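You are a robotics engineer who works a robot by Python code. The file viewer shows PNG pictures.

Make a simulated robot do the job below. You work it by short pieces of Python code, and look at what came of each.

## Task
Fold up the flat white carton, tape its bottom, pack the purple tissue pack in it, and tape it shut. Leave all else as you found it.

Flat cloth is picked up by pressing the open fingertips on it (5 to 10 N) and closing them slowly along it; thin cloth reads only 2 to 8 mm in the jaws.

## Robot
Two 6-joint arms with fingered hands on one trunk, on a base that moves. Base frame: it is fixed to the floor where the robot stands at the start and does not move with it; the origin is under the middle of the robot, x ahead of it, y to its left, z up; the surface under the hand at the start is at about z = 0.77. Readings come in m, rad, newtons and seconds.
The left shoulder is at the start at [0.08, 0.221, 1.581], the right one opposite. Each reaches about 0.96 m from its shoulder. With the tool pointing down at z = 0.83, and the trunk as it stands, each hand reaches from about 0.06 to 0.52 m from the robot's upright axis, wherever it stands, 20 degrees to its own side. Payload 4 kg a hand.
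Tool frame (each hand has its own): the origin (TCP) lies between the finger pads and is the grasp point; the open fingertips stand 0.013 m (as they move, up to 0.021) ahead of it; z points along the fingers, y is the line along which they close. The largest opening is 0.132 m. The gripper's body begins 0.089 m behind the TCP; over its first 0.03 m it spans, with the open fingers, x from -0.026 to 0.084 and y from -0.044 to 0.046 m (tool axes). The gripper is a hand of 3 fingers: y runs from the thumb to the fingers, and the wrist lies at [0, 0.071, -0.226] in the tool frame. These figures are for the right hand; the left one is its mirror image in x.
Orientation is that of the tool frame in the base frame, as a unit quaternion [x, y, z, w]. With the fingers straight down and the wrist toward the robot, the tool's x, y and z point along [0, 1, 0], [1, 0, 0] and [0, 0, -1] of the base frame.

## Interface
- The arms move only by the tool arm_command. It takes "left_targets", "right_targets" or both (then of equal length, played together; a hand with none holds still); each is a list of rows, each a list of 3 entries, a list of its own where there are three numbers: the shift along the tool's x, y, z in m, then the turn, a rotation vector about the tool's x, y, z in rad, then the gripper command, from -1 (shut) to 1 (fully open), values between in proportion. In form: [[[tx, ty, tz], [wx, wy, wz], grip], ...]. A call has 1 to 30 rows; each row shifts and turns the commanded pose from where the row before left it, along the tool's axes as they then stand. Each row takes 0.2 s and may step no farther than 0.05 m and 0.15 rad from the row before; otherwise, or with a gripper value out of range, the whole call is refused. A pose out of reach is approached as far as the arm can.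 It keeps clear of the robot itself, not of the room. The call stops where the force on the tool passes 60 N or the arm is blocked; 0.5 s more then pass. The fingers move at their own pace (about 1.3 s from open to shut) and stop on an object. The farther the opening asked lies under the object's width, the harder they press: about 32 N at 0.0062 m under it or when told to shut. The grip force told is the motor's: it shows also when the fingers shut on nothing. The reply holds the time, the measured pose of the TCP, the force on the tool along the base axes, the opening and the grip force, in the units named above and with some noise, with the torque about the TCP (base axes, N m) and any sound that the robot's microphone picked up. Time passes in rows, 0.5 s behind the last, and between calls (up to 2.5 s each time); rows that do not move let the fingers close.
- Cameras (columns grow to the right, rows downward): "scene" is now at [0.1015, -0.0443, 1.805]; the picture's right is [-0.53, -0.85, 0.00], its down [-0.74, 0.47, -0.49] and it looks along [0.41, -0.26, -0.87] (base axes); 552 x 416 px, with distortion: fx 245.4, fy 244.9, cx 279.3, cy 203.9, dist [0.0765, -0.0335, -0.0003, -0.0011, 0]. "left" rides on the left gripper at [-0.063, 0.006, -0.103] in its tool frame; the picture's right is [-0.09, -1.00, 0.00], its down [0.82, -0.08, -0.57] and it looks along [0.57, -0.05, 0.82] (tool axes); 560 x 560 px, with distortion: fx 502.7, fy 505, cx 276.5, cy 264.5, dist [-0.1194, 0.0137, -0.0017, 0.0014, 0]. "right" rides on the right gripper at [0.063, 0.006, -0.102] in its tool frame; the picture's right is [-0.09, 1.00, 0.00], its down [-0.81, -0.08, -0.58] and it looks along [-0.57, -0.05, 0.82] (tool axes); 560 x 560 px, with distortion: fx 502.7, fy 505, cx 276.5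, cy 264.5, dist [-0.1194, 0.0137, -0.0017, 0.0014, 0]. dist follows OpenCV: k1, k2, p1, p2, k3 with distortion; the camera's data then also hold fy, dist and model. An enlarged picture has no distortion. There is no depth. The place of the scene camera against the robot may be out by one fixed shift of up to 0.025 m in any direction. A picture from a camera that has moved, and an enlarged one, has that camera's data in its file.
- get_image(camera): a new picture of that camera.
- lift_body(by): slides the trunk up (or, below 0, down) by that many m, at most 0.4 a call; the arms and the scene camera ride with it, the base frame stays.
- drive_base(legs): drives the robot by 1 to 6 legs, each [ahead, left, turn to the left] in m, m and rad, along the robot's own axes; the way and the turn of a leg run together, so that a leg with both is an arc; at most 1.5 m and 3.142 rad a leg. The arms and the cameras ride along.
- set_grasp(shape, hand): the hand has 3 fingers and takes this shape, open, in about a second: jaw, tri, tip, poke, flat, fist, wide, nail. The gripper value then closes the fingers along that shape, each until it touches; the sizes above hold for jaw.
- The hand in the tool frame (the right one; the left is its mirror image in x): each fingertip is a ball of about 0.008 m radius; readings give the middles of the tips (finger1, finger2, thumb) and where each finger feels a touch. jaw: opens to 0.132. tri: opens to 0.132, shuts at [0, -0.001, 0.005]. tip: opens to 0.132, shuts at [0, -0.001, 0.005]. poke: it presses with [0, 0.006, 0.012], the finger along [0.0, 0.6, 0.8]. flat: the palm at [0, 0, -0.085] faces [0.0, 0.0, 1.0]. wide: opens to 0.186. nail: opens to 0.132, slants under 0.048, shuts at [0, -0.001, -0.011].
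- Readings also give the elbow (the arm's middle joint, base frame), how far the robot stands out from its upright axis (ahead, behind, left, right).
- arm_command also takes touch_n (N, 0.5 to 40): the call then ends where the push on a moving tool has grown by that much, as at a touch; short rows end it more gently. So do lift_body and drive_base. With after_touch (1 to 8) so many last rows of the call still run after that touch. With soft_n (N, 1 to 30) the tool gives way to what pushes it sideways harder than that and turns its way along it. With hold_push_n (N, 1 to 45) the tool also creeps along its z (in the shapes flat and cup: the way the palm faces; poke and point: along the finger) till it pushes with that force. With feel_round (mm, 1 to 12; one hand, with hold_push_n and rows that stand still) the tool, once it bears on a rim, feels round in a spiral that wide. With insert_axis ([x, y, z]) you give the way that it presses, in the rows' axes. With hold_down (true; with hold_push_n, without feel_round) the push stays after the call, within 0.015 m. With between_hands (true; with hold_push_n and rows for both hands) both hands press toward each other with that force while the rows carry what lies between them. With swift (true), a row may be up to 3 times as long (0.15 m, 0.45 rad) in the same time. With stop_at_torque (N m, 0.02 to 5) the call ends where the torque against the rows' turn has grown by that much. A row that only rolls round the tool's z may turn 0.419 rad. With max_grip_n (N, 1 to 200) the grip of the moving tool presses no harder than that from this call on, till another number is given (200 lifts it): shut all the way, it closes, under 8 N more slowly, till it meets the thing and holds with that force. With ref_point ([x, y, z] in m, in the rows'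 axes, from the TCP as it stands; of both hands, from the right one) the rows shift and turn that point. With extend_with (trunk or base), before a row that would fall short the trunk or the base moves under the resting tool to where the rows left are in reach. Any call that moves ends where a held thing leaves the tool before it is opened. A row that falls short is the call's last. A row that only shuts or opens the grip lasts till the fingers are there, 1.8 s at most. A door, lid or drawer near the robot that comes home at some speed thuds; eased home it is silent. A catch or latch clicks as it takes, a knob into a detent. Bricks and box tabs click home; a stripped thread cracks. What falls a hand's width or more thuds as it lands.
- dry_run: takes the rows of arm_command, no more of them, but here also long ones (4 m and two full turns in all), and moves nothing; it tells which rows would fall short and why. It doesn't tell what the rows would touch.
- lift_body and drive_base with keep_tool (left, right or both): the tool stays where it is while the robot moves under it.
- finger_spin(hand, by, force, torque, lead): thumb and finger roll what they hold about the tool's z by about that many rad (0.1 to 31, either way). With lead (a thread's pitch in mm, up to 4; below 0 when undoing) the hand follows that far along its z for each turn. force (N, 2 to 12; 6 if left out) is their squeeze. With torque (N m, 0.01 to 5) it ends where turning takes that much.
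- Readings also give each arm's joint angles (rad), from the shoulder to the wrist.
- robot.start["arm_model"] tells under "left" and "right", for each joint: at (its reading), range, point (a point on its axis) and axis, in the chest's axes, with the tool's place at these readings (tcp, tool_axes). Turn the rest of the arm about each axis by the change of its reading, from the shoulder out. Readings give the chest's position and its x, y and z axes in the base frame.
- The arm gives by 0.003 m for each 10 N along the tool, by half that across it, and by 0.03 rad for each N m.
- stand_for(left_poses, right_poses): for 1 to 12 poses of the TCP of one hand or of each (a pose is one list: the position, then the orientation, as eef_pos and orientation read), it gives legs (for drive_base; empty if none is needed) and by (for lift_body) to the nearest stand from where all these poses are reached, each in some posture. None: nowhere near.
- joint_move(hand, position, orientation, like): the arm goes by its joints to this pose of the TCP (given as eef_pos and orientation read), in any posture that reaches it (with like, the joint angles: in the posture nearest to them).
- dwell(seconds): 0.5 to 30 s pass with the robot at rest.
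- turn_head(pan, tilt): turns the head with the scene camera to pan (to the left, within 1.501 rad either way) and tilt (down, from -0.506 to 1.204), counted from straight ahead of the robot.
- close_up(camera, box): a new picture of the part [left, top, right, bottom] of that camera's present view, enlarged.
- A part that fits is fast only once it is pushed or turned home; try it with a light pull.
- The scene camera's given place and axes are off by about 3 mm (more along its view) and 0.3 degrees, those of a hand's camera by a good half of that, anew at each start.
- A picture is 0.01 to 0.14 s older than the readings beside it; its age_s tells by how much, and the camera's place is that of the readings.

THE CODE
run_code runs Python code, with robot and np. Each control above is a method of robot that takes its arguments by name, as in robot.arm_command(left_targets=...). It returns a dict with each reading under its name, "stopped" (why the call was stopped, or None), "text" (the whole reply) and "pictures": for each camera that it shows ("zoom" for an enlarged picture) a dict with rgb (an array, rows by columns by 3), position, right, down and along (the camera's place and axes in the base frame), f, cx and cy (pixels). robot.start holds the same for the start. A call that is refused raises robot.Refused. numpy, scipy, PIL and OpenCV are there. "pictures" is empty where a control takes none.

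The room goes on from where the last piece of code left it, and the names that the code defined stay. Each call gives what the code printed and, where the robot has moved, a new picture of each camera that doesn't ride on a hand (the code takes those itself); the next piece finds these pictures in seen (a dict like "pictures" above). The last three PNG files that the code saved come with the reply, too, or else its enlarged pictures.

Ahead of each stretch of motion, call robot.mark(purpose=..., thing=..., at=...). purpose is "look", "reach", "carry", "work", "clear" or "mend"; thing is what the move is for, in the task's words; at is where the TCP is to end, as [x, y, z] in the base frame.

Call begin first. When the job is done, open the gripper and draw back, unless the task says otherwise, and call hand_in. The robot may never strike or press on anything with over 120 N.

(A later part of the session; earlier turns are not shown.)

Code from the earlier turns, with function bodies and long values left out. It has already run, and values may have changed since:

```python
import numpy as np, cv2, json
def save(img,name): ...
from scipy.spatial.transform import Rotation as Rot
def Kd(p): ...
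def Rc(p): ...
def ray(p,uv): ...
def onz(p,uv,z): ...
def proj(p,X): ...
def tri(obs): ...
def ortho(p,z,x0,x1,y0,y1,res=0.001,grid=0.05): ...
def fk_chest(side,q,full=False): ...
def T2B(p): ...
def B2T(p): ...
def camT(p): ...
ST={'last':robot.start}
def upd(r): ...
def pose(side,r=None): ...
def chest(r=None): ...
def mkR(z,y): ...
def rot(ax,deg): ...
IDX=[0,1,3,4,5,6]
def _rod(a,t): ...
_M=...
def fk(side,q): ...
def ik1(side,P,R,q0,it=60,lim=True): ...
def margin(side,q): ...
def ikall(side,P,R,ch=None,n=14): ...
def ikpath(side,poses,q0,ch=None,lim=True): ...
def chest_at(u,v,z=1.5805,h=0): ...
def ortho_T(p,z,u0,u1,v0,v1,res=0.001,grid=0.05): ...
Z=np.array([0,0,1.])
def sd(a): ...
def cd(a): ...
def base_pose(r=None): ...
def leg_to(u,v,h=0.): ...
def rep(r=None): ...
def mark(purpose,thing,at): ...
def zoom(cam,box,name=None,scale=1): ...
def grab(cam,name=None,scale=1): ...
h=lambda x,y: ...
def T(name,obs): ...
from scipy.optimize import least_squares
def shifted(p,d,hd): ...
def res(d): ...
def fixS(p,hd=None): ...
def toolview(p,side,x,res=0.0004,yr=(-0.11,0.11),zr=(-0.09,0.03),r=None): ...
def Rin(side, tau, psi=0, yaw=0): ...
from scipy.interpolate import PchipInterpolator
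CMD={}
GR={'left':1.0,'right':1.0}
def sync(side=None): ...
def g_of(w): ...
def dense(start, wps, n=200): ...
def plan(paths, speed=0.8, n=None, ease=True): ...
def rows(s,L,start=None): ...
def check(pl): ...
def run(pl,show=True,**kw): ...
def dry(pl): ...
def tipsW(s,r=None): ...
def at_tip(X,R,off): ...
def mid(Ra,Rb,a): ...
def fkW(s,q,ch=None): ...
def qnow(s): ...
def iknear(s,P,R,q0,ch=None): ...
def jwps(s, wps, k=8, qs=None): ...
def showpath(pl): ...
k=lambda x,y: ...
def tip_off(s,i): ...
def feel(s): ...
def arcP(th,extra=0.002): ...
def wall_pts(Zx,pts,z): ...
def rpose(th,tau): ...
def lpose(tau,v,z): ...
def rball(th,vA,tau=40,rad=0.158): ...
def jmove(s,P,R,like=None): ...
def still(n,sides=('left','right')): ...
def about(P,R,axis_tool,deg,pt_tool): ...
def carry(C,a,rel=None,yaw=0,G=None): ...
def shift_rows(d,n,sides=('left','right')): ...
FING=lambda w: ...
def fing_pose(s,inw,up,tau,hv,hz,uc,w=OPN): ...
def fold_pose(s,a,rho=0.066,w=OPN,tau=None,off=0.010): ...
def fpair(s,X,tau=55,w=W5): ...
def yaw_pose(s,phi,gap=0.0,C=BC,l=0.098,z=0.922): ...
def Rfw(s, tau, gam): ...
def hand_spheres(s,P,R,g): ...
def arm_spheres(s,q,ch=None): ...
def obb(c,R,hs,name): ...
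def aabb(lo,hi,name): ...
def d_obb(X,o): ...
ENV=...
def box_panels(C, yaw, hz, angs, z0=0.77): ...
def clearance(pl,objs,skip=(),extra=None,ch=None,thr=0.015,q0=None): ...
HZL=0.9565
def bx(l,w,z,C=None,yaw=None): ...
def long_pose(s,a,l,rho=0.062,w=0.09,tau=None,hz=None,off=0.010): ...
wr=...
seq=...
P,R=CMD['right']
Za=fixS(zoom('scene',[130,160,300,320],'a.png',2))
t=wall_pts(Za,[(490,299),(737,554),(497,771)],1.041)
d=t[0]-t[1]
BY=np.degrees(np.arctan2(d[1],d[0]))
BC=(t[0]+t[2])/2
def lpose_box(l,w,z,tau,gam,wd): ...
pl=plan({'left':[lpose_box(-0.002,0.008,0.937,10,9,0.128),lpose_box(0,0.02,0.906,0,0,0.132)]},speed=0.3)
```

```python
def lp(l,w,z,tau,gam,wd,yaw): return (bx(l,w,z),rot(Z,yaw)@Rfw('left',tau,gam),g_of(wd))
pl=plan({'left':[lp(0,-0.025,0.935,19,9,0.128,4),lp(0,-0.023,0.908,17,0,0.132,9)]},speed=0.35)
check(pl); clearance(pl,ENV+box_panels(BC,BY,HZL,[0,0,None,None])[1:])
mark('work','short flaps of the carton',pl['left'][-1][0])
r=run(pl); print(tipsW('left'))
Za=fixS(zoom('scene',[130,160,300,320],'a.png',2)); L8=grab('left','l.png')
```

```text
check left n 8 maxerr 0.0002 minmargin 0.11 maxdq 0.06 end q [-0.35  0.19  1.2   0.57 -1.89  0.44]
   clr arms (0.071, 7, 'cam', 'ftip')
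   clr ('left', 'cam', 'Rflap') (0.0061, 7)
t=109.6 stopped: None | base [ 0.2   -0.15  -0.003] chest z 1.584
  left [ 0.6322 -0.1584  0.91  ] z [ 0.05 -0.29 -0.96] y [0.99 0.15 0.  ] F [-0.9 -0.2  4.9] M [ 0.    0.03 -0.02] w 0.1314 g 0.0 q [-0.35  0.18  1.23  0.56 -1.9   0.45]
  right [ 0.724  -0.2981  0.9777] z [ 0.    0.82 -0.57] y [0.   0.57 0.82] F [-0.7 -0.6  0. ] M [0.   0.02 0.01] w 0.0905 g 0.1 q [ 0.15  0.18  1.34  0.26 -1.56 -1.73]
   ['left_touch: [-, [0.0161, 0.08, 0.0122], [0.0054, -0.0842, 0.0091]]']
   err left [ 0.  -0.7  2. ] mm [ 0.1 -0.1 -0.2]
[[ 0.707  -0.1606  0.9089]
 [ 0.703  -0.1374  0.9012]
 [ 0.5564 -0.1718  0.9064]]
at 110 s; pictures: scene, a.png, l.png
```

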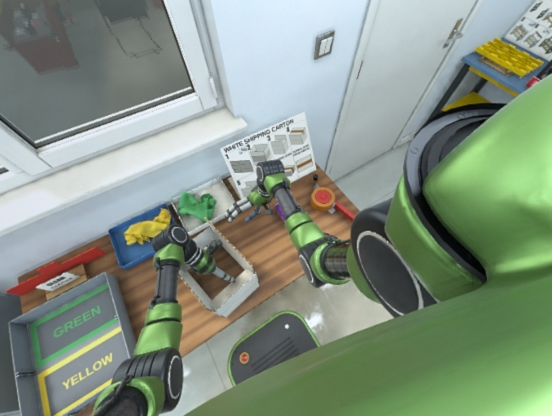

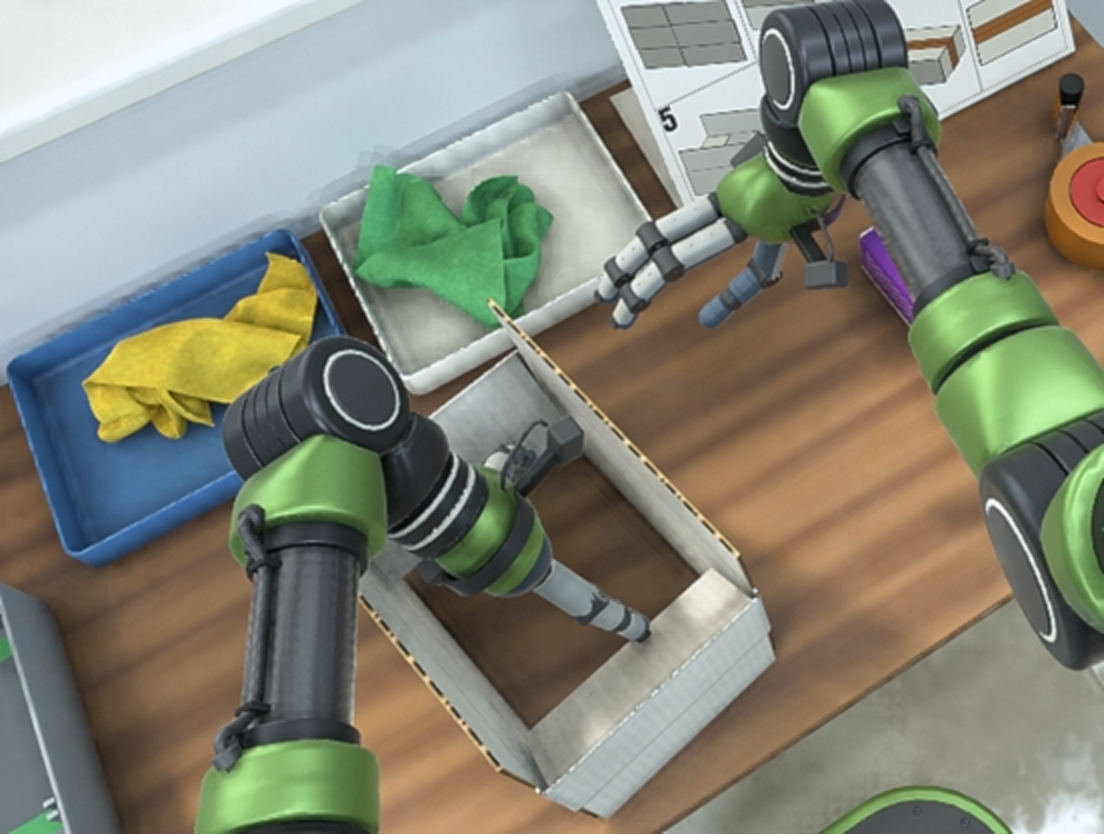

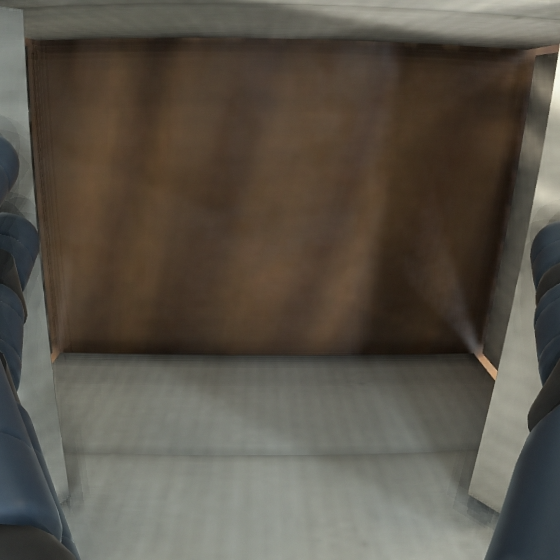

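```python
r=upd(robot.set_grasp(shape='wide',hand='left')); rep(); print(tipsW('left'),ST['last']['left_fingertips'])
Za=fixS(zoom('scene',[130,160,300,320],'a.png',2)); L8=grab('left','l.png'); R8=grab('right','r.png')
```

```text
t=110.5 stopped: None | base [ 0.2   -0.15  -0.003] chest z 1.584
  left [ 0.6327 -0.1587  0.9091] z [ 0.04 -0.29 -0.96] y [ 0.99  0.15 -0.  ] F [ 0.4 -0.3  0.6] M [-0.05  0.21 -0.05] w 0.186 g 0.0 q [-0.35  0.18  1.23  0.57 -1.9   0.45]
  right [ 0.7241 -0.2982  0.9777] z [ 0.    0.82 -0.57] y [0.   0.57 0.82] F [ 0.4  0.3 -0.4] M [ 0.   -0.01  0.02] w 0.0905 g 0.0 q [ 0.15  0.18  1.34  0.26 -1.56 -1.73]
   ['left_touch: [-, [0.0149, 0.1034, -0.0047], [0.0054, -0.1095, -0.0086]]']
[[ 0.7337 -0.1509  0.9236]
 [ 0.7251 -0.1304  0.9124]
 [ 0.5335 -0.1714  0.9195]] [[-0.0118, 0.101, -0.0116], [0.0121, 0.0957, -0.0072], [-0.0003, -0.1, -0.0107]]
at 111 s; pictures: scene, a.png, l.png, r.png
```

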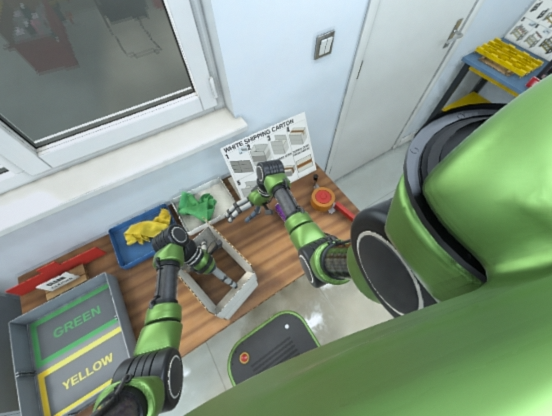

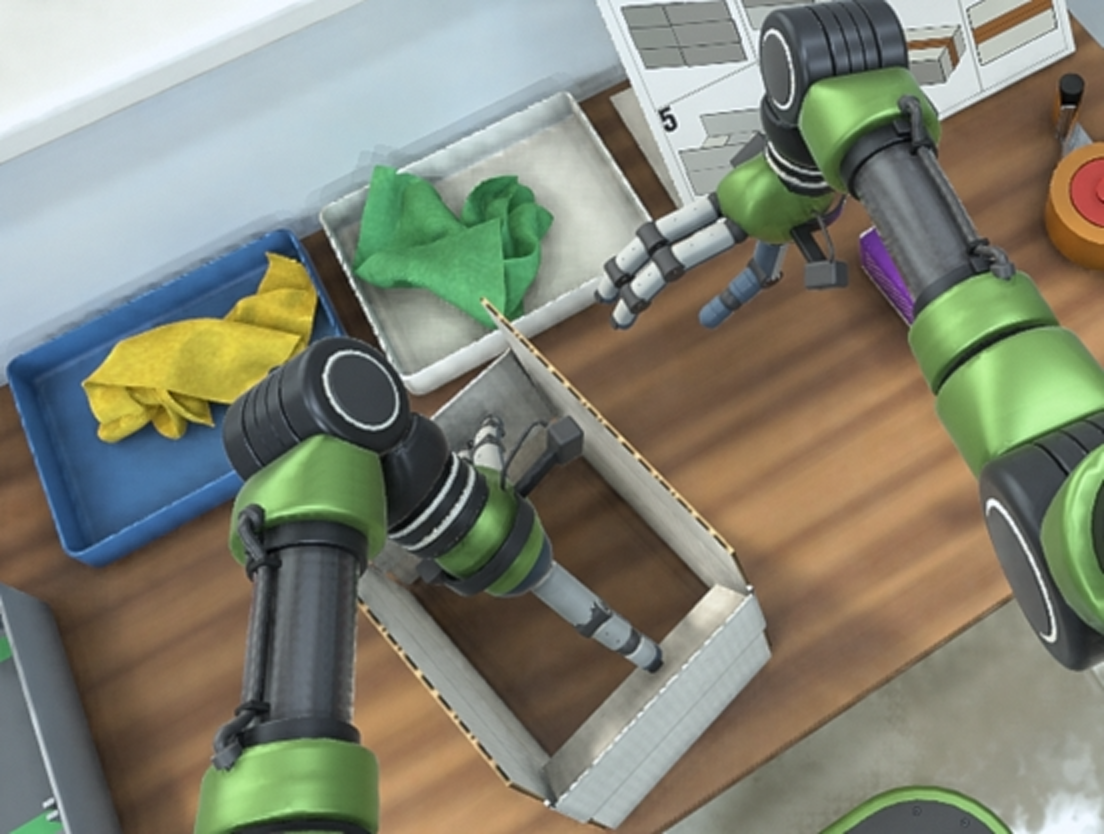

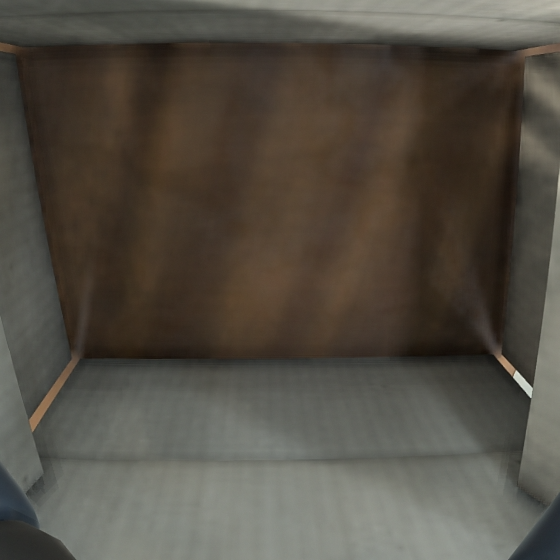

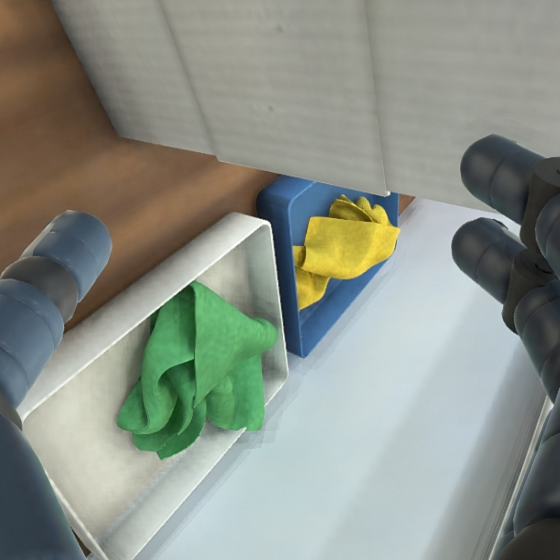

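```python
ROLL=np.array([-0.118,0.043,0.006]); ETA=-110
def gunR(phi,yaw):
    e1=np.array([sd(phi),0,-cd(phi)]); e2=np.array([cd(phi),0,sd(phi)]); return rot(Z,yaw)@np.stack([e1,e2,np.cross(e1,e2)],1)
R_GT=mkR([0,0,-1],[cd(ETA),sd(ETA),0]); P_GT=ROLL+[0,0,0.004]
def gun_tool(X,phi,yaw): G=gunR(phi,yaw); return np.array(X)+G@P_GT,G@R_GT
def stroke(C,yaw,top,p1=-20,p2=60):
    f=lambda l,z:bx(l,0,z,C,yaw)
    return [gun_tool(f(0.14,top-0.05),p1,yaw),gun_tool(f(0.14,top),p1,yaw),gun_tool(f(0.05,top+0.012),0,yaw),gun_tool(f(-0.05,top+0.012),30,yaw),gun_tool(f(-0.13,top+0.012),p2,yaw),gun_tool(f(-0.14,top-0.07),p2,yaw),gun_tool(f(-0.14,top-0.07),25,yaw)]
def elbow_ok(q): return q[3]>0.5
out=[]
for top,C in ((0.96,[0.63,-0.165]),(0.875,[0.62,-0.165])):
    res_=[]
    for yaw in (0,-15,-30):
        for u0 in (0.08,0.14,0.2):
            for v0 in (-0.05,-0.15,-0.25):
                for zc in (1.3,1.38,1.46,1.54):
                    ch=chest_at(u0,v0,zc); S=stroke(C,yaw,top)
                    q,e=ik1('right',ch[1].T@(S[0][0]-ch[0]),ch[1].T@S[0][1],[0.3,0.3,0,1.0,-1.8,1.3,0.3],it=60)
                    if e>1e-3 or q[5]<0: continue
                    Q,E=ikpath('right',S,q,ch)
                    if E.max()<1e-3: res_.append((round(min(min(margin('right',x) for x in Q),Q[:,3].min()-0.3,Q[:,5].min()-0.2),2),yaw,u0,v0,zc,Q[0,IDX].round(1).tolist(),Q[5,IDX].round(1).tolist()))
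    res_.sort(reverse=True); print('top',top)
    for yaw in (0,-15,-30):
        for x in [x for x in res_ if x[1]==yaw][:5]: print('  ',x)
```

```text
top 0.96
   (0.39, 0, 0.2, -0.15, 1.46, [0.1, 0.4, 1.1, -2.0, 1.1, 0.7], [0.4, -0.7, 1.7, -1.1, 1.6, -1.1])
   (0.34, 0, 0.14, -0.15, 1.38, [0.1, 0.6, 1.0, -2.1, 1.1, 0.8], [0.2, -0.6, 2.0, -1.1, 1.3, -0.9])
   (np.float64(0.32), 0, 0.14, -0.15, 1.46, [0.1, 0.7, 0.6, -1.9, 1.0, 0.5], [0.2, -0.5, 1.7, -1.0, 1.5, -1.1])
   (np.float64(0.31), 0, 0.14, -0.25, 1.38, [-0.1, 0.6, 1.0, -2.1, 1.0, 0.9], [-0.5, -0.6, 2.0, -0.7, 0.8, -1.4])
   (0.28, 0, 0.08, -0.05, 1.3, [0.2, 0.8, 0.8, -2.0, 1.2, 0.8], [0.6, -0.4, 2.1, -1.1, 1.5, -0.5])
   (0.45, -15, 0.14, -0.05, 1.46, [0.3, 0.5, 0.9, -2.0, 1.0, 0.6], [0.5, -0.6, 1.7, -1.1, 1.5, -1.1])
   (np.float64(0.41), -15, 0.2, -0.15, 1.54, [0.1, 0.3, 1.0, -1.9, 0.8, 0.5], [-1.2, -0.6, 1.4, 0.4, 1.2, -2.5])
   (0.36, -15, 0.08, -0.05, 1.38, [0.3, 0.6, 0.9, -2.0, 1.1, 0.8], [0.3, -0.6, 2.0, -1.0, 1.2, -1.0])
   (0.3, -15, 0.14, -0.05, 1.38, [0.3, 0.4, 1.2, -2.1, 1.1, 0.9], [0.5, -0.7, 2.0, -1.1, 1.4, -1.0])
   (np.float64(0.29), -15, 0.14, -0.15, 1.54, [0.1, 0.5, 0.6, -1.7, 0.8, 0.3], [-0.5, -0.5, 1.4, -0.2, 1.1, -2.0])
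   (np.float64(0.4), -30, 0.14, -0.05, 1.54, [0.4, 0.3, 0.9, -1.8, 0.8, 0.5], [-0.6, -0.5, 1.4, 0.2, 1.2, -2.3])
   (np.float64(0.22), -30, 0.14, -0.05, 1.46, [0.4, 0.3, 1.3, -2.1, 0.9, 0.9], [-0.6, -0.7, 1.7, 0.2, 1.0, -2.3])
   (np.float64(0.18), -30, 0.08, -0.05, 1.46, [0.3, 0.4, 1.0, -2.0, 0.8, 0.8], [-0.3, -0.6, 1.7, -0.2, 0.9, -2.0])
   (np.float64(0.12), -30, 0.14, -0.15, 1.54, [0.2, 0.2, 1.0, -1.9, 0.6, 0.7], [-1.2, -0.4, 1.3, 0.7, 1.3, -2.7])
   (np.float64(0.08), -30, 0.08, -0.05, 1.38, [0.3, 0.4, 1.3, -2.2, 1.0, 1.1], [-0.3, -0.7, 2.0, -0.2, 0.7, -1.9])
top 0.875
   (np.float64(0.38), 0, 0.14, -0.15, 1.38, [0.1, 0.6, 0.7, -1.9, 1.0, 0.5], [0.2, -0.5, 1.7, -1.0, 1.5, -1.1])
   (np.float64(0.35), 0, 0.14, -0.25, 1.38, [-0.1, 0.6, 0.6, -1.9, 0.8, 0.6], [-0.5, -0.5, 1.6, -0.5, 1.0, -1.6])
   (0.34, 0, 0.2, -0.15, 1.38, [0.1, 0.4, 1.1, -2.0, 1.1, 0.7], [0.4, -0.7, 1.7, -1.1, 1.7, -1.1])
   (0.34, 0, 0.14, -0.15, 1.3, [0.1, 0.5, 1.1, -2.1, 1.1, 0.8], [0.2, -0.6, 2.0, -1.1, 1.4, -0.9])
   (np.float64(0.29), 0, 0.14, -0.25, 1.3, [-0.1, 0.5, 1.0, -2.1, 1.0, 0.9], [-0.5, -0.6, 1.9, -0.6, 0.8, -1.5])
   (np.float64(0.42), -15, 0.2, -0.15, 1.46, [0.1, 0.2, 1.0, -1.9, 0.8, 0.5], [-1.3, -0.6, 1.4, 0.6, 1.3, -2.6])
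   (0.42, -15, 0.14, -0.05, 1.38, [0.3, 0.4, 1.0, -2.0, 1.0, 0.6], [0.6, -0.6, 1.7, -1.1, 1.6, -1.1])
   (0.36, -15, 0.08, -0.05, 1.3, [0.3, 0.6, 1.0, -2.1, 1.1, 0.8], [0.4, -0.6, 1.9, -1.0, 1.3, -1.0])
   (np.float64(0.34), -15, 0.14, -0.15, 1.46, [0.1, 0.5, 0.6, -1.7, 0.8, 0.4], [-0.6, -0.5, 1.3, -0.1, 1.2, -2.0])
   (0.29, -15, 0.14, -0.05, 1.3, [0.3, 0.4, 1.3, -2.1, 1.2, 0.9], [0.6, -0.7, 2.0, -1.1, 1.5, -1.0])
   (np.float64(0.42), -30, 0.14, -0.05, 1.46, [0.4, 0.3, 0.9, -1.8, 0.8, 0.5], [-0.8, -0.5, 1.4, 0.3, 1.2, -2.4])
   (np.float64(0.24), -30, 0.14, -0.05, 1.38, [0.4, 0.2, 1.3, -2.1, 0.9, 0.8], [-0.8, -0.7, 1.7, 0.3, 1.0, -2.4])
   (np.float64(0.2), -30, 0.08, -0.05, 1.38, [0.4, 0.4, 1.0, -2.0, 0.8, 0.8], [-0.4, -0.6, 1.7, -0.1, 0.9, -2.0])
   (np.float64(0.16), -30, 0.08, -0.05, 1.46, [0.4, 0.6, 0.5, -1.7, 0.7, 0.3], [-0.4, -0.4, 1.3, -0.1, 1.1, -2.1])
   (0.12, -30, 0.14, -0.15, 1.46, [0.2, 0.2, 1.1, -1.9, 0.6, 0.7], [-1.3, -0.4, 1.3, 0.7, 1.3, -2.8])
at 111 s; pictures: none, as the robot has not moved
```

```python
GR['left']=1.0; sync('left'); P,R=CMD['left']
Rn=rot(Z,-13)@R
pl=plan({'left':[(np.array([0.644,-0.187,P[2]+0.001]),Rn,1)]},n=7)
pl['left']+=[(np.array([0.644,-0.187,P[2]-d]),Rn,1) for d in (0.004,0.010,0.016,0.02,0.02)]
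check(pl)
mark('mend','white carton',pl['left'][-1][0])
r=run(pl); print(tipsW('left'))
Za=fixS(zoom('scene',[130,160,300,320],'a.png',2)); L8=grab('left','l.png'); R8=grab('right','r.png')
```

```text
check left n 12 maxerr 0.0002 minmargin 0.08 maxdq 0.04 end q [-0.42  0.35  0.91  0.46 -1.85  0.24]
t=114.2 stopped: None | base [ 0.2   -0.15  -0.003] chest z 1.584
  left [ 0.6439 -0.1876  0.8906] z [-0.02 -0.29 -0.96] y [ 1.   -0.07  0.01] F [-0.3 -2.1  3.8] M [ 0.03 -0.12 -0.05] w 0.1851 g 0.0 q [-0.42  0.33  0.95  0.46 -1.87  0.24]
  right [ 0.7239 -0.2984  0.9776] z [ 0.    0.82 -0.57] y [0.   0.57 0.82] F [-0.1 -0.9 -0.2] M [-0.04 -0.02 -0.02] w 0.0905 g 0.1 q [ 0.15  0.18  1.34  0.26 -1.56 -1.73]
   ['left_touch: [-, [0.0162, 0.1199, -0.0224], [-0.0057, -0.1118, -0.0123]]']
   err left [-0.1 -0.6  1.5] mm [ 0.  -0.4 -0.1]
[[ 0.7452 -0.2028  0.907 ]
 [ 0.7563 -0.1777  0.9069]
 [ 0.543  -0.1762  0.9037]]
at 114 s; pictures: scene, a.png, l.png, r.png
```

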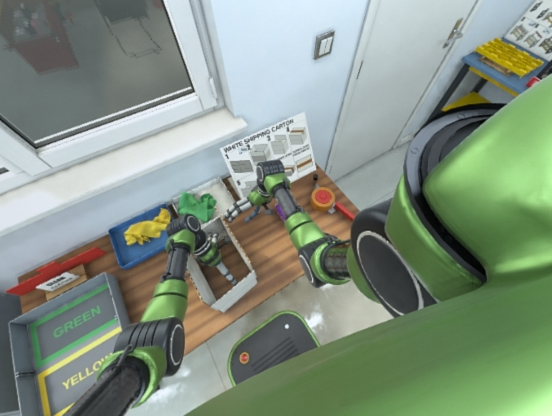

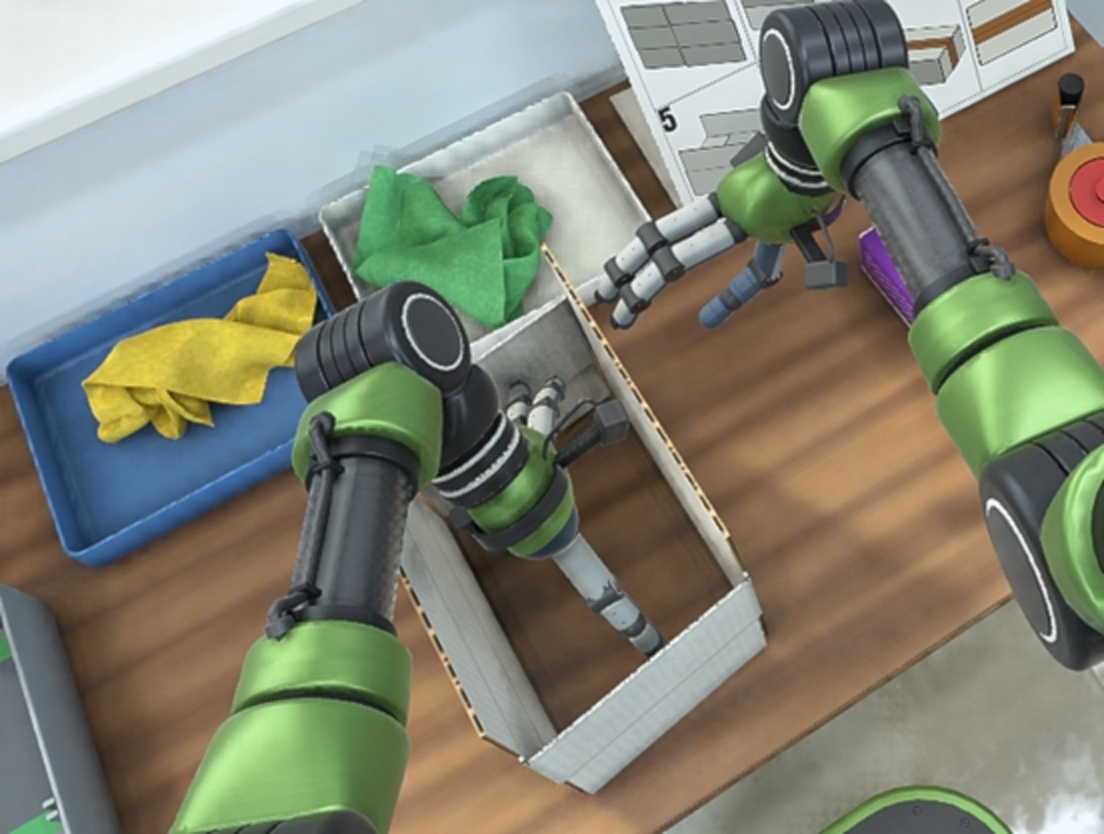

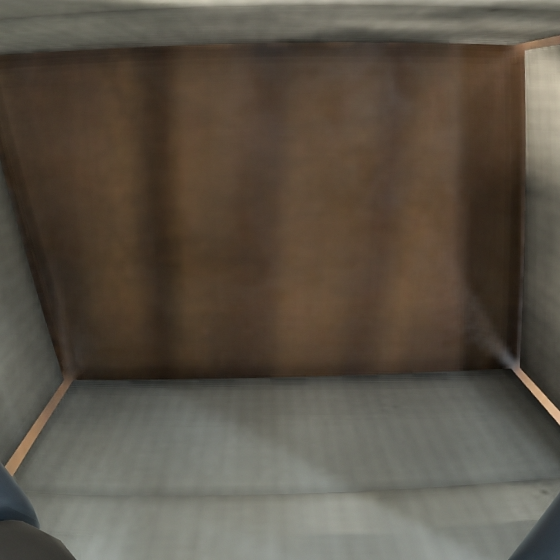

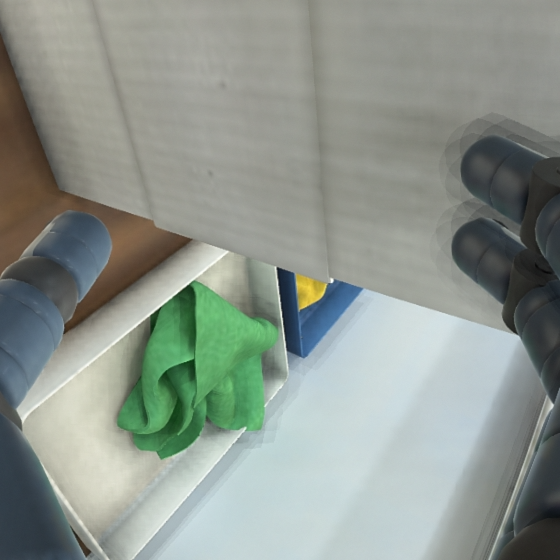

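```python
gw=lambda w:w/0.186*2-1
def lq(u,v,z,tau,gam,w,yaw=-2): return (np.array([u,v,z]),rot(Z,yaw)@Rfw('left',tau,gam),gw(w))
pl={'left':[lq(.644,-.187,.892,17,0,.172,-4),lq(.644,-.187,.897,17,0,.157,-4),lq(.644,-.186,.906,17,1,.143,-4),lq(.644,-.185,.92,17,3,.13,-3),lq(.644,-.184,.938,18,7,.12),lq(.644,-.182,.96,19,12,.115),lq(.645,-.18,.985,20,17,.11),lq(.646,-.175,1.005,21,22,.105),lq(.646,-.172,1.015,22,24,.10)]}
check(pl)
mark('clear','short flaps of the carton',pl['left'][-1][0])
r=run(pl); print(tipsW('left'))
Za=fixS(zoom('scene',[130,160,300,320],'a.png',2)); L8=grab('left','l.png'); R8=grab('right','r.png')
```

```text
check left n 9 maxerr 0.0001 minmargin 0.07 maxdq 0.16 end q [-0.42 -0.    1.76  0.41 -1.91  0.29]
t=116.7 stopped: None | base [ 0.2   -0.15  -0.003] chest z 1.584
  left [ 0.6453 -0.1699  1.0145] z [ 0.37 -0.39 -0.84] y [ 0.91 -0.03  0.41] F [-0.9 -0.5  0. ] M [0.03 0.03 0.01] w 0.1011 g 0.1 q [-0.42 -0.02  1.78  0.41 -1.91  0.28]
  right [ 0.7244 -0.2981  0.9776] z [ 0.    0.82 -0.57] y [0.   0.57 0.82] F [ 0.6 -0.4  0.3] M [ 0.01 -0.04  0.02] w 0.0905 g 0.1 q [ 0.15  0.18  1.34  0.26 -1.56 -1.73]
   err left [-0.7  2.1 -0.5] mm [-0.2 -0.2  0. ]
[[ 0.6992 -0.1845  1.0373]
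 [ 0.7015 -0.1627  1.0288]
 [ 0.5925 -0.1696  0.9873]]
at 117 s; pictures: scene, a.png, l.png, r.png
```

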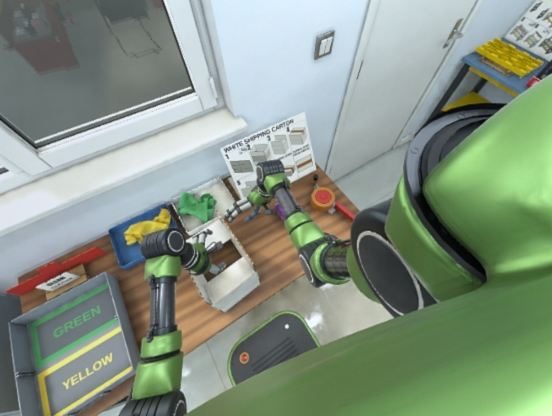

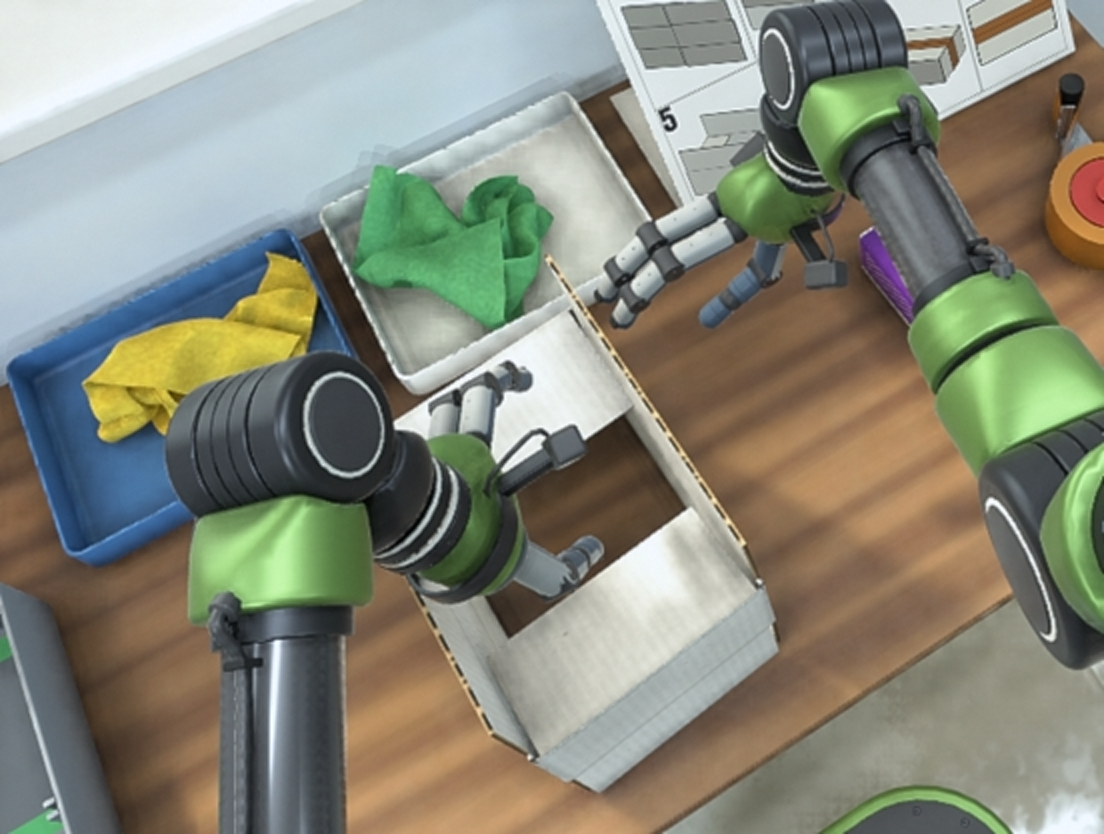

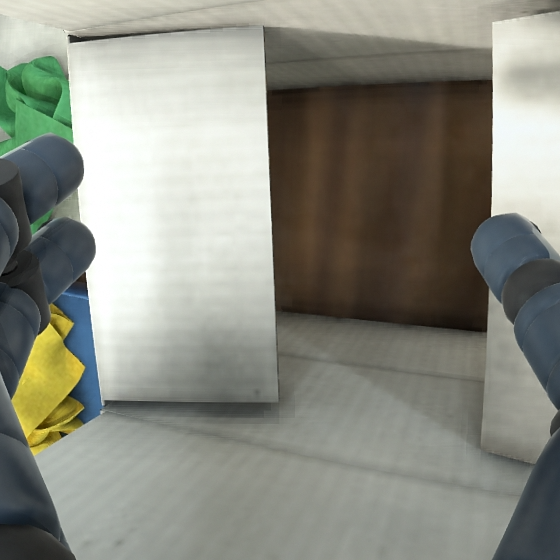

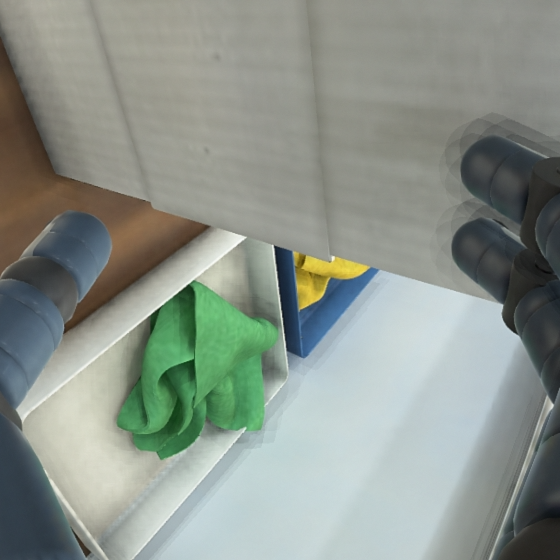

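```python
a=T('far tip R',[(Za,h(630,411)),(L8,(262,26))]); b=T('far hinge R',[(Za,h(570,311)),(L8,(71,40))])
c=T('near tip R',[(Za,h(690,508)),(L8,(492,22))]); d=T('near tip L',[(Za,h(484,657)),(L8,(481,448))])
print(wall_pts(Za,[(549,257),(746,549),(491,737)],1.041)); print(wall_pts(Za,[(600,793),(779,651)],0.77)); print(wall_pts(Za,[(535,763),(765,589)],0.953))
Zq=fixS(zoom('scene',[195,265,270,315],'a.png',2))
```

```text
far tip R [ 0.6862 -0.2393  0.9394] [0.0006 0.0006]
far hinge R [ 0.779  -0.2377  0.944 ] [0.0005 0.0005]
near tip R [ 0.6024 -0.2411  0.9337] [0.0012 0.0012]
near tip L [ 0.5862 -0.0816  0.9329] [0.0013 0.0013]
[[ 0.77   -0.2396  1.041 ]
 [ 0.5262 -0.2543  1.041 ]
 [ 0.51   -0.0821  1.041 ]]
[[ 0.504  -0.0899  0.77  ]
 [ 0.5214 -0.2531  0.77  ]]
[[ 0.5054 -0.0844  0.953 ]
 [ 0.522  -0.2572  0.953 ]]
at 117 s; pictures: a.png
```

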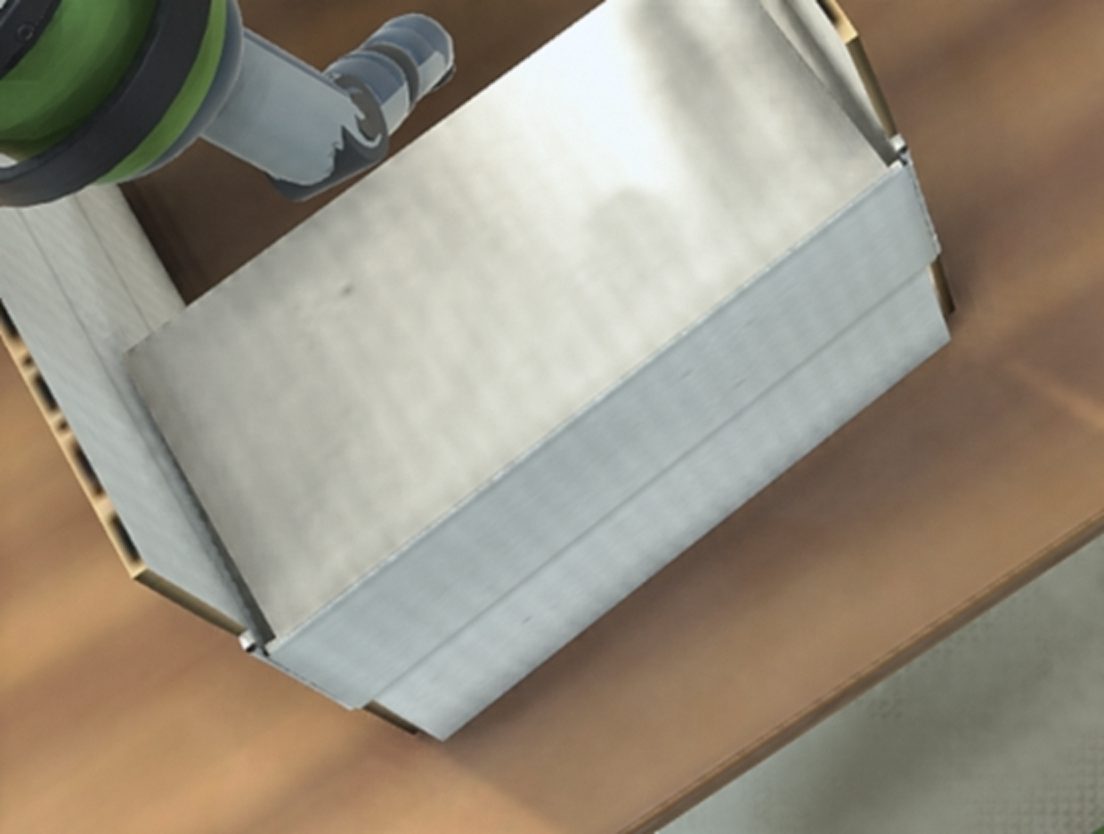

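```python
print(ST['last']['left_fingertips'])
WMAX={'left':0.186,'right':0.132}
def rows(s,L,start=None):
    P,R=start or CMD[s]; out=[]
    for Pn,Rn,g in L:
        gc=((g+1)/2*0.132)/WMAX[s]*2-1
        out.append([[float(x) for x in R.T@(Pn-P)],[float(x) for x in Rot.from_matrix(R.T@Rn).as_rotvec()],float(np.clip(gc,-1,1))]); P,R=Pn,Rn
    return out
def g_of(w): return float(w/0.132*2-1)
GR['left']=g_of(0.10)
BC=np.array([0.640,-0.161,0]); BY=3.4
preL=long_pose('left',0,0.0,rho=0.068,off=0.02); preR=long_pose('right',0,0.0,rho=0.068,off=0.02)
wl=jwps('left',[(np.array([0.642,-0.15,1.075]),Rfw('left',30,32),g_of(0.075)),(np.array([0.63,-0.08,1.10]),Rin('left',50,-45),g_of(0.06)),(preL[0]+[0,0.025,0.05],rot(Z,BY)@Rin('left',60,-8),g_of(0.08)),preL],k=6)
wr=[(CMD['right'][0]+(preR[0]-CMD['right'][0])*a+np.array([0,-0.008*np.sin(np.pi*a),0]),mid(CMD['right'][1],preR[1],a),preR[2]) for a in np.linspace(0,1,len(wl)+1)[1:]]
pl=plan({'left':wl,'right':wr},speed=0.8); check(pl)
clearance(pl,ENV+box_panels(BC,BY,HZL,[0,0,98,98])); dry(pl)
```

```text
[[-0.0113, 0.0589, 0.0062], [0.0121, 0.0569, 0.0057], [-0.0001, -0.0593, 0.0035]]
Traceback (most recent call last):
  File "code61", line 14, in <module>
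    wl=jwps('left',[(np.array([0.642,-0.15,1.075]),Rfw('left',30,32),g_of(0.075)),(np.array([0.63,-0.08,1.10]),Rin('left',50,-45),g_of(0.06)),(preL[0]+[0,0.025,0.05],rot(Z,BY)@Rin('left',60,-8),g_of(0.08)),preL],k=6)
  File "code17", line 14, in jwps
    for i,(P,R,g) in enumerate(wps): Q.append(iknear(s,P,R,Q[-1] if qs is None or qs[i] is None else np.array(qs[i],float)))
                                              ~~~~~~^^^^^^^^^^^^^^^^^^^^^^^^^^^^^^^^^^^^^^^^^^^^^^^^^^^^^^^^^^^^^^^^^^^^^^^
  File "code17", line 8, in iknear
    sol=ikall(s,P,R,ch,n=20); assert sol,'no ik'
                                     ^^^
AssertionError: no ik
at 117 s; pictures: none, as the robot has not moved
```

```python
wl=jwps('left',[(np.array([0.645,-0.15,1.075]),Rfw('left',30,34),g_of(0.075)),(np.array([0.64,-0.085,1.10]),rot(Z,-12)@Rfw('left',45,38),g_of(0.06)),(preL[0]+[0,0.025,0.05],rot(Z,BY+8)@Rin('left',60,-10),g_of(0.08)),preL],k=6)
wr=[(CMD['right'][0]+(preR[0]-CMD['right'][0])*a+np.array([0,-0.008*np.sin(np.pi*a),0]),mid(CMD['right'][1],preR[1],a),preR[2]) for a in np.linspace(0,1,len(wl)+1)[1:]]
pl=plan({'left':wl,'right':wr},speed=0.8); check(pl)
clearance(pl,ENV+box_panels(BC,BY,HZL,[0,0,98,98])); dry(pl)
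```

```text
Traceback (most recent call last):
  File "code62", line 2, in <module>
    wl=jwps('left',[(np.array([0.645,-0.15,1.075]),Rfw('left',30,34),g_of(0.075)),(np.array([0.64,-0.085,1.10]),rot(Z,-12)@Rfw('left',45,38),g_of(0.06)),(preL[0]+[0,0.025,0.05],rot(Z,BY+8)@Rin('left',60,-10),g_of(0.08)),preL],k=6)
  File "code17", line 14, in jwps
    for i,(P,R,g) in enumerate(wps): Q.append(iknear(s,P,R,Q[-1] if qs is None or qs[i] is None else np.array(qs[i],float)))
                                              ~~~~~~^^^^^^^^^^^^^^^^^^^^^^^^^^^^^^^^^^^^^^^^^^^^^^^^^^^^^^^^^^^^^^^^^^^^^^^
  File "code17", line 8, in iknear
    sol=ikall(s,P,R,ch,n=20); assert sol,'no ik'
                                     ^^^
AssertionError: no ik
at 117 s; pictures: none, as the robot has not moved
```

```python
def iksoft(s,P,R,q0,ch=None,m=0.1):
    c,Cr=ch or chest(); Pc=Cr.T@(np.array(P)-c); Rc_=Cr.T@R; rg=_M[s]['rg'][IDX]
    lo=rg[:,0]+m; hi=rg[:,1]-m; lo[2]=0.45
    def f(x):
        q=np.zeros(7); q[IDX]=x; p,r,_,_=fk(s,q); return np.r_[20*(p-Pc),0.3*Rot.from_matrix(Rc_@r.T).as_rotvec()]
    x=least_squares(f,np.clip(np.array(q0)[IDX],lo+1e-3,hi-1e-3),bounds=(lo,hi)).x; q=np.zeros(7); q[IDX]=x; return q
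def jwps(s,wps,k=8,qs=None,soft=True,verbose=False):
    q0=iknear(s,*CMD[s],qnow(s)) if margin(s,qnow(s))>0.03 else qnow(s); Q=[q0]; W=[]
    for i,(P,R,g) in enumerate(wps):
        seed=Q[-1] if qs is None or qs[i] is None else np.array(qs[i],float)
        if soft and i<len(wps)-1:
            q=iksoft(s,P,R,seed); P2,R2,_=fkW(s,q); W.append((P2,R2,g))
            if verbose: print('  wp',i,np.round(q[IDX],2),'tilt off %.0f deg'%np.degrees(Rot.from_matrix(R2@R.T).magnitude()),'pos off %.3f'%np.linalg.norm(P2-P))
        else: q=iknear(s,P,R,seed); W.append((np.array(P,float),R,g))
        Q.append(q)
    Q=np.array(Q); gs=np.r_[GR[s],[w[2] for w in wps]]; t=np.r_[0,np.cumsum(np.maximum(np.linalg.norm(np.diff(Q,axis=0),axis=1),0.05))]
    f=PchipInterpolator(t,Q) if len(t)>2 else (lambda x:Q[0]+(Q[1]-Q[0])*x/t[-1])
    out=[]
    for i in range(len(wps)):
        for a in np.linspace(0,1,k+1)[1:]:
            x=t[i]+a*(t[i+1]-t[i]); P,R,_=fkW(s,f(x))
            if a==1: P,R=W[i][0],W[i][1]
            out.append((P,R,gs[i]+a*(gs[i+1]-gs[i])))
    return out
wl=jwps('left',[(np.array([0.645,-0.155,1.075]),Rfw('left',30,34),g_of(0.075)),(np.array([0.64,-0.085,1.095]),Rin('left',50,-45),g_of(0.06)),(preL[0]+[0,0.025,0.05],rot(Z,BY)@Rin('left',60,-10),g_of(0.08)),preL],k=6,verbose=True)
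wr=[(CMD['right'][0]+(preR[0]-CMD['right'][0])*a+np.array([0,-0.008*np.sin(np.pi*a),0]),mid(CMD['right'][1],preR[1],a),preR[2]) for a in np.linspace(0,1,len(wl)+1)[1:]]
pl=plan({'left':wl,'right':wr},speed=0.8); check(pl)
clearance(pl,ENV+box_panels(BC,BY,HZL,[0,0,98,98])); dry(pl)
```

```text
wp 0 [-0.34 -0.11  2.    0.45 -1.88  0.16] tilt off 0 deg pos off 0.000
  wp 1 [ 0.02 -0.16  2.    0.47 -1.91 -0.77] tilt off 23 deg pos off 0.000
  wp 2 [ 0.25 -0.05  1.72  0.34 -1.84 -1.58] tilt off 0 deg pos off 0.000
 check left n 15 maxerr 0.0002 minmargin 0.10 maxdq 0.20 end q [ 0.2  -0.08  1.59  0.38 -1.57 -1.72]
 check right n 15 maxerr 0.0001 minmargin 0.39 maxdq 0.03 end q [ 0.23  0.03  1.47  0.37 -1.61 -1.87]
   clr ('right', 'ftip', 'Rflap') (0.0104, 14)
   clr arms (0.0711, 0, 'ftip', 'ftip')
   clr ('left', 'thumb', 'Lflap') (0.0121, 6)
   clr ('left', 'ttip', 'Lflap') (0.0123, 7)
   clr ('left', 'ftip', 'Lflap') (0.0104, 14)
every row is in reach
left fingertips at the last pose, as now bent (base frame): [[0.58, -0.23, 1.029], [0.603, -0.235, 1.028], [0.605, -0.178, 0.926]]
right fingertips at the last pose, as now bent (base frame): [[0.533, -0.434, 1.026], [0.557, -0.439, 1.025], [0.534, -0.487, 0.932]]
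at 117 s; pictures: scene
```

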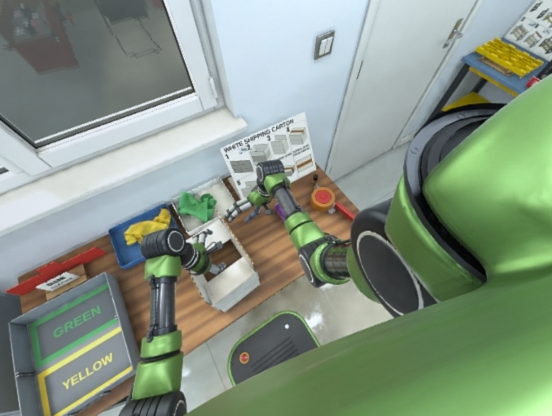

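```python
mark('reach','long flaps of the carton',preL[0])
r=run(pl,show=False)
def lf(s,a,l=0.0,hz=None): return long_pose(s,a,l,rho=np.interp(a,[0,90],[0.068,0.053]),tau=np.interp(a,[0,45,90],[62,52,44]),hz=hz)
pl={s:[lf(s,a) for a in (-3,0,3,7,12,17,22,25,25,25)] for s in ('left','right')}
mark('work','long flaps of the carton',pl['right'][-1][0])
r=run(pl)
Za=fixS(zoom('scene',[130,160,300,320],'a.png',2))
```

```text
t=123.0 stopped: None | base [ 0.2   -0.15  -0.003] chest z 1.584
  left [ 0.6329 -0.0566  0.9788] z [ 0.05 -0.84 -0.54] y [ 0.03 -0.54  0.84] F [1.  7.  1.7] M [-0.38  0.06  0.  ] w 0.0902 g 0.0 q [ 0.08 -0.1   1.65  0.3  -1.55 -1.59]
  right [ 0.6458 -0.2654  0.9794] z [-0.05  0.84 -0.55] y [-0.04  0.55  0.84] F [-0.9 -7.3  2.2] M [ 0.34 -0.03  0.07] w 0.0897 g 0.1 q [ 0.11 -0.01  1.56  0.29 -1.6  -1.74]
   ['left_mean force: [2.64, 6.07, 1.68]', 'left_touch: [[-0.0128, 0.0561, 0.0137], -, -]', 'right_mean force: [-2.86, -5.84, 2.27]', 'right_touch: [[0.0123, 0.0564, 0.0144], [-0.0108, 0.055, 0.0131], -]']
   err left [-1.1  3.5  1.6] mm [-0.7 -0.1  0.3]
   err right [-0.2 -3.6  2.2] mm [ 0.3 -0.2 -0. ]
at 123 s; pictures: scene, a.png
```

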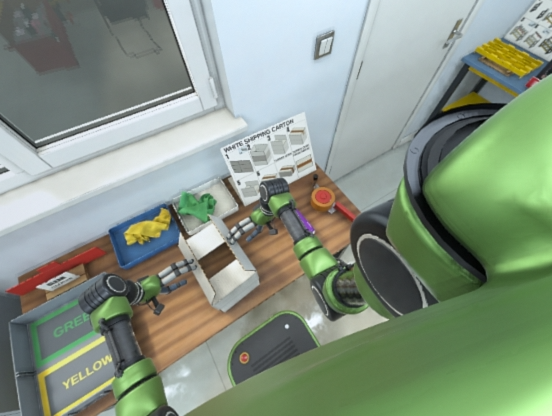

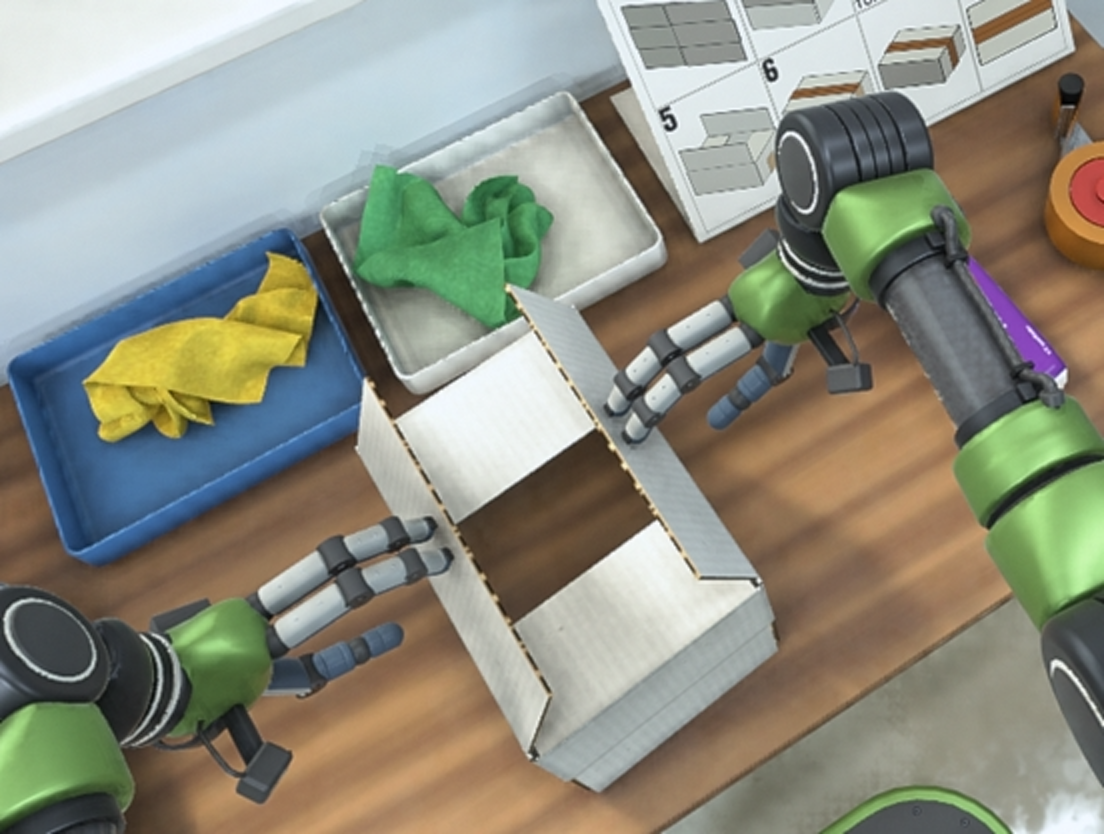

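```python
pl={s:[lf(s,a) for a in (28,34,42,51,60,69,77,84,89,91,91,91)] for s in ('left','right')}
check(pl); clearance(pl,[]); 
mark('work','long flaps of the carton',pl['right'][-1][0])
r=run(pl)
Za=fixS(zoom('scene',[150,190,290,320],'a.png',2)); L8=grab('left','l.png'); R8=grab('right','r.png')
```

```text
check left n 12 maxerr 0.0002 minmargin 0.46 maxdq 0.03 end q [-0.14 -0.06  1.55  0.07 -1.48 -1.37]
 check right n 12 maxerr 0.0002 minmargin 0.42 maxdq 0.03 end q [-0.09 -0.01  1.5   0.07 -1.49 -1.55]
   clr arms (0.0487, 11, 'ftip', 'ftip')
t=126.1 stopped: None | base [ 0.2   -0.15  -0.003] chest z 1.584
  left [ 0.6355 -0.0865  0.9344] z [ 0.04 -0.7  -0.71] y [ 0.04 -0.71  0.7 ] F [-0.6 -2.3  5.9] M [-0.19 -0.02  0.01] w 0.0904 g 0.0 q [-0.13 -0.07  1.58  0.08 -1.48 -1.38]
  right [ 0.6434 -0.234   0.9352] z [-0.04  0.7  -0.72] y [-0.05  0.72  0.7 ] F [-1.   3.1  5.2] M [ 0.14 -0.01 -0.02] w 0.0896 g 0.1 q [-0.09 -0.02  1.52  0.08 -1.5  -1.55]
   ['left_mean force: [-0.89, -2.37, 6.1]', 'left_touch: [[-0.0121, 0.0502, 0.0095], [0.0119, 0.0504, 0.0096], -]', 'right_mean force: [-0.07, 2.75, 5.88]', 'right_touch: [[0.0111, 0.0491, 0.0104], [-0.0114, 0.0492, 0.0102], -]']
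   err left [-0.1  0.7  2. ] mm [-0.7 -0.1  0.1]
   err right [-0.9  0.8  2.8] mm [ 0.2 -0.2  0. ]
at 126 s; pictures: scene, a.png, l.png, r.png
```

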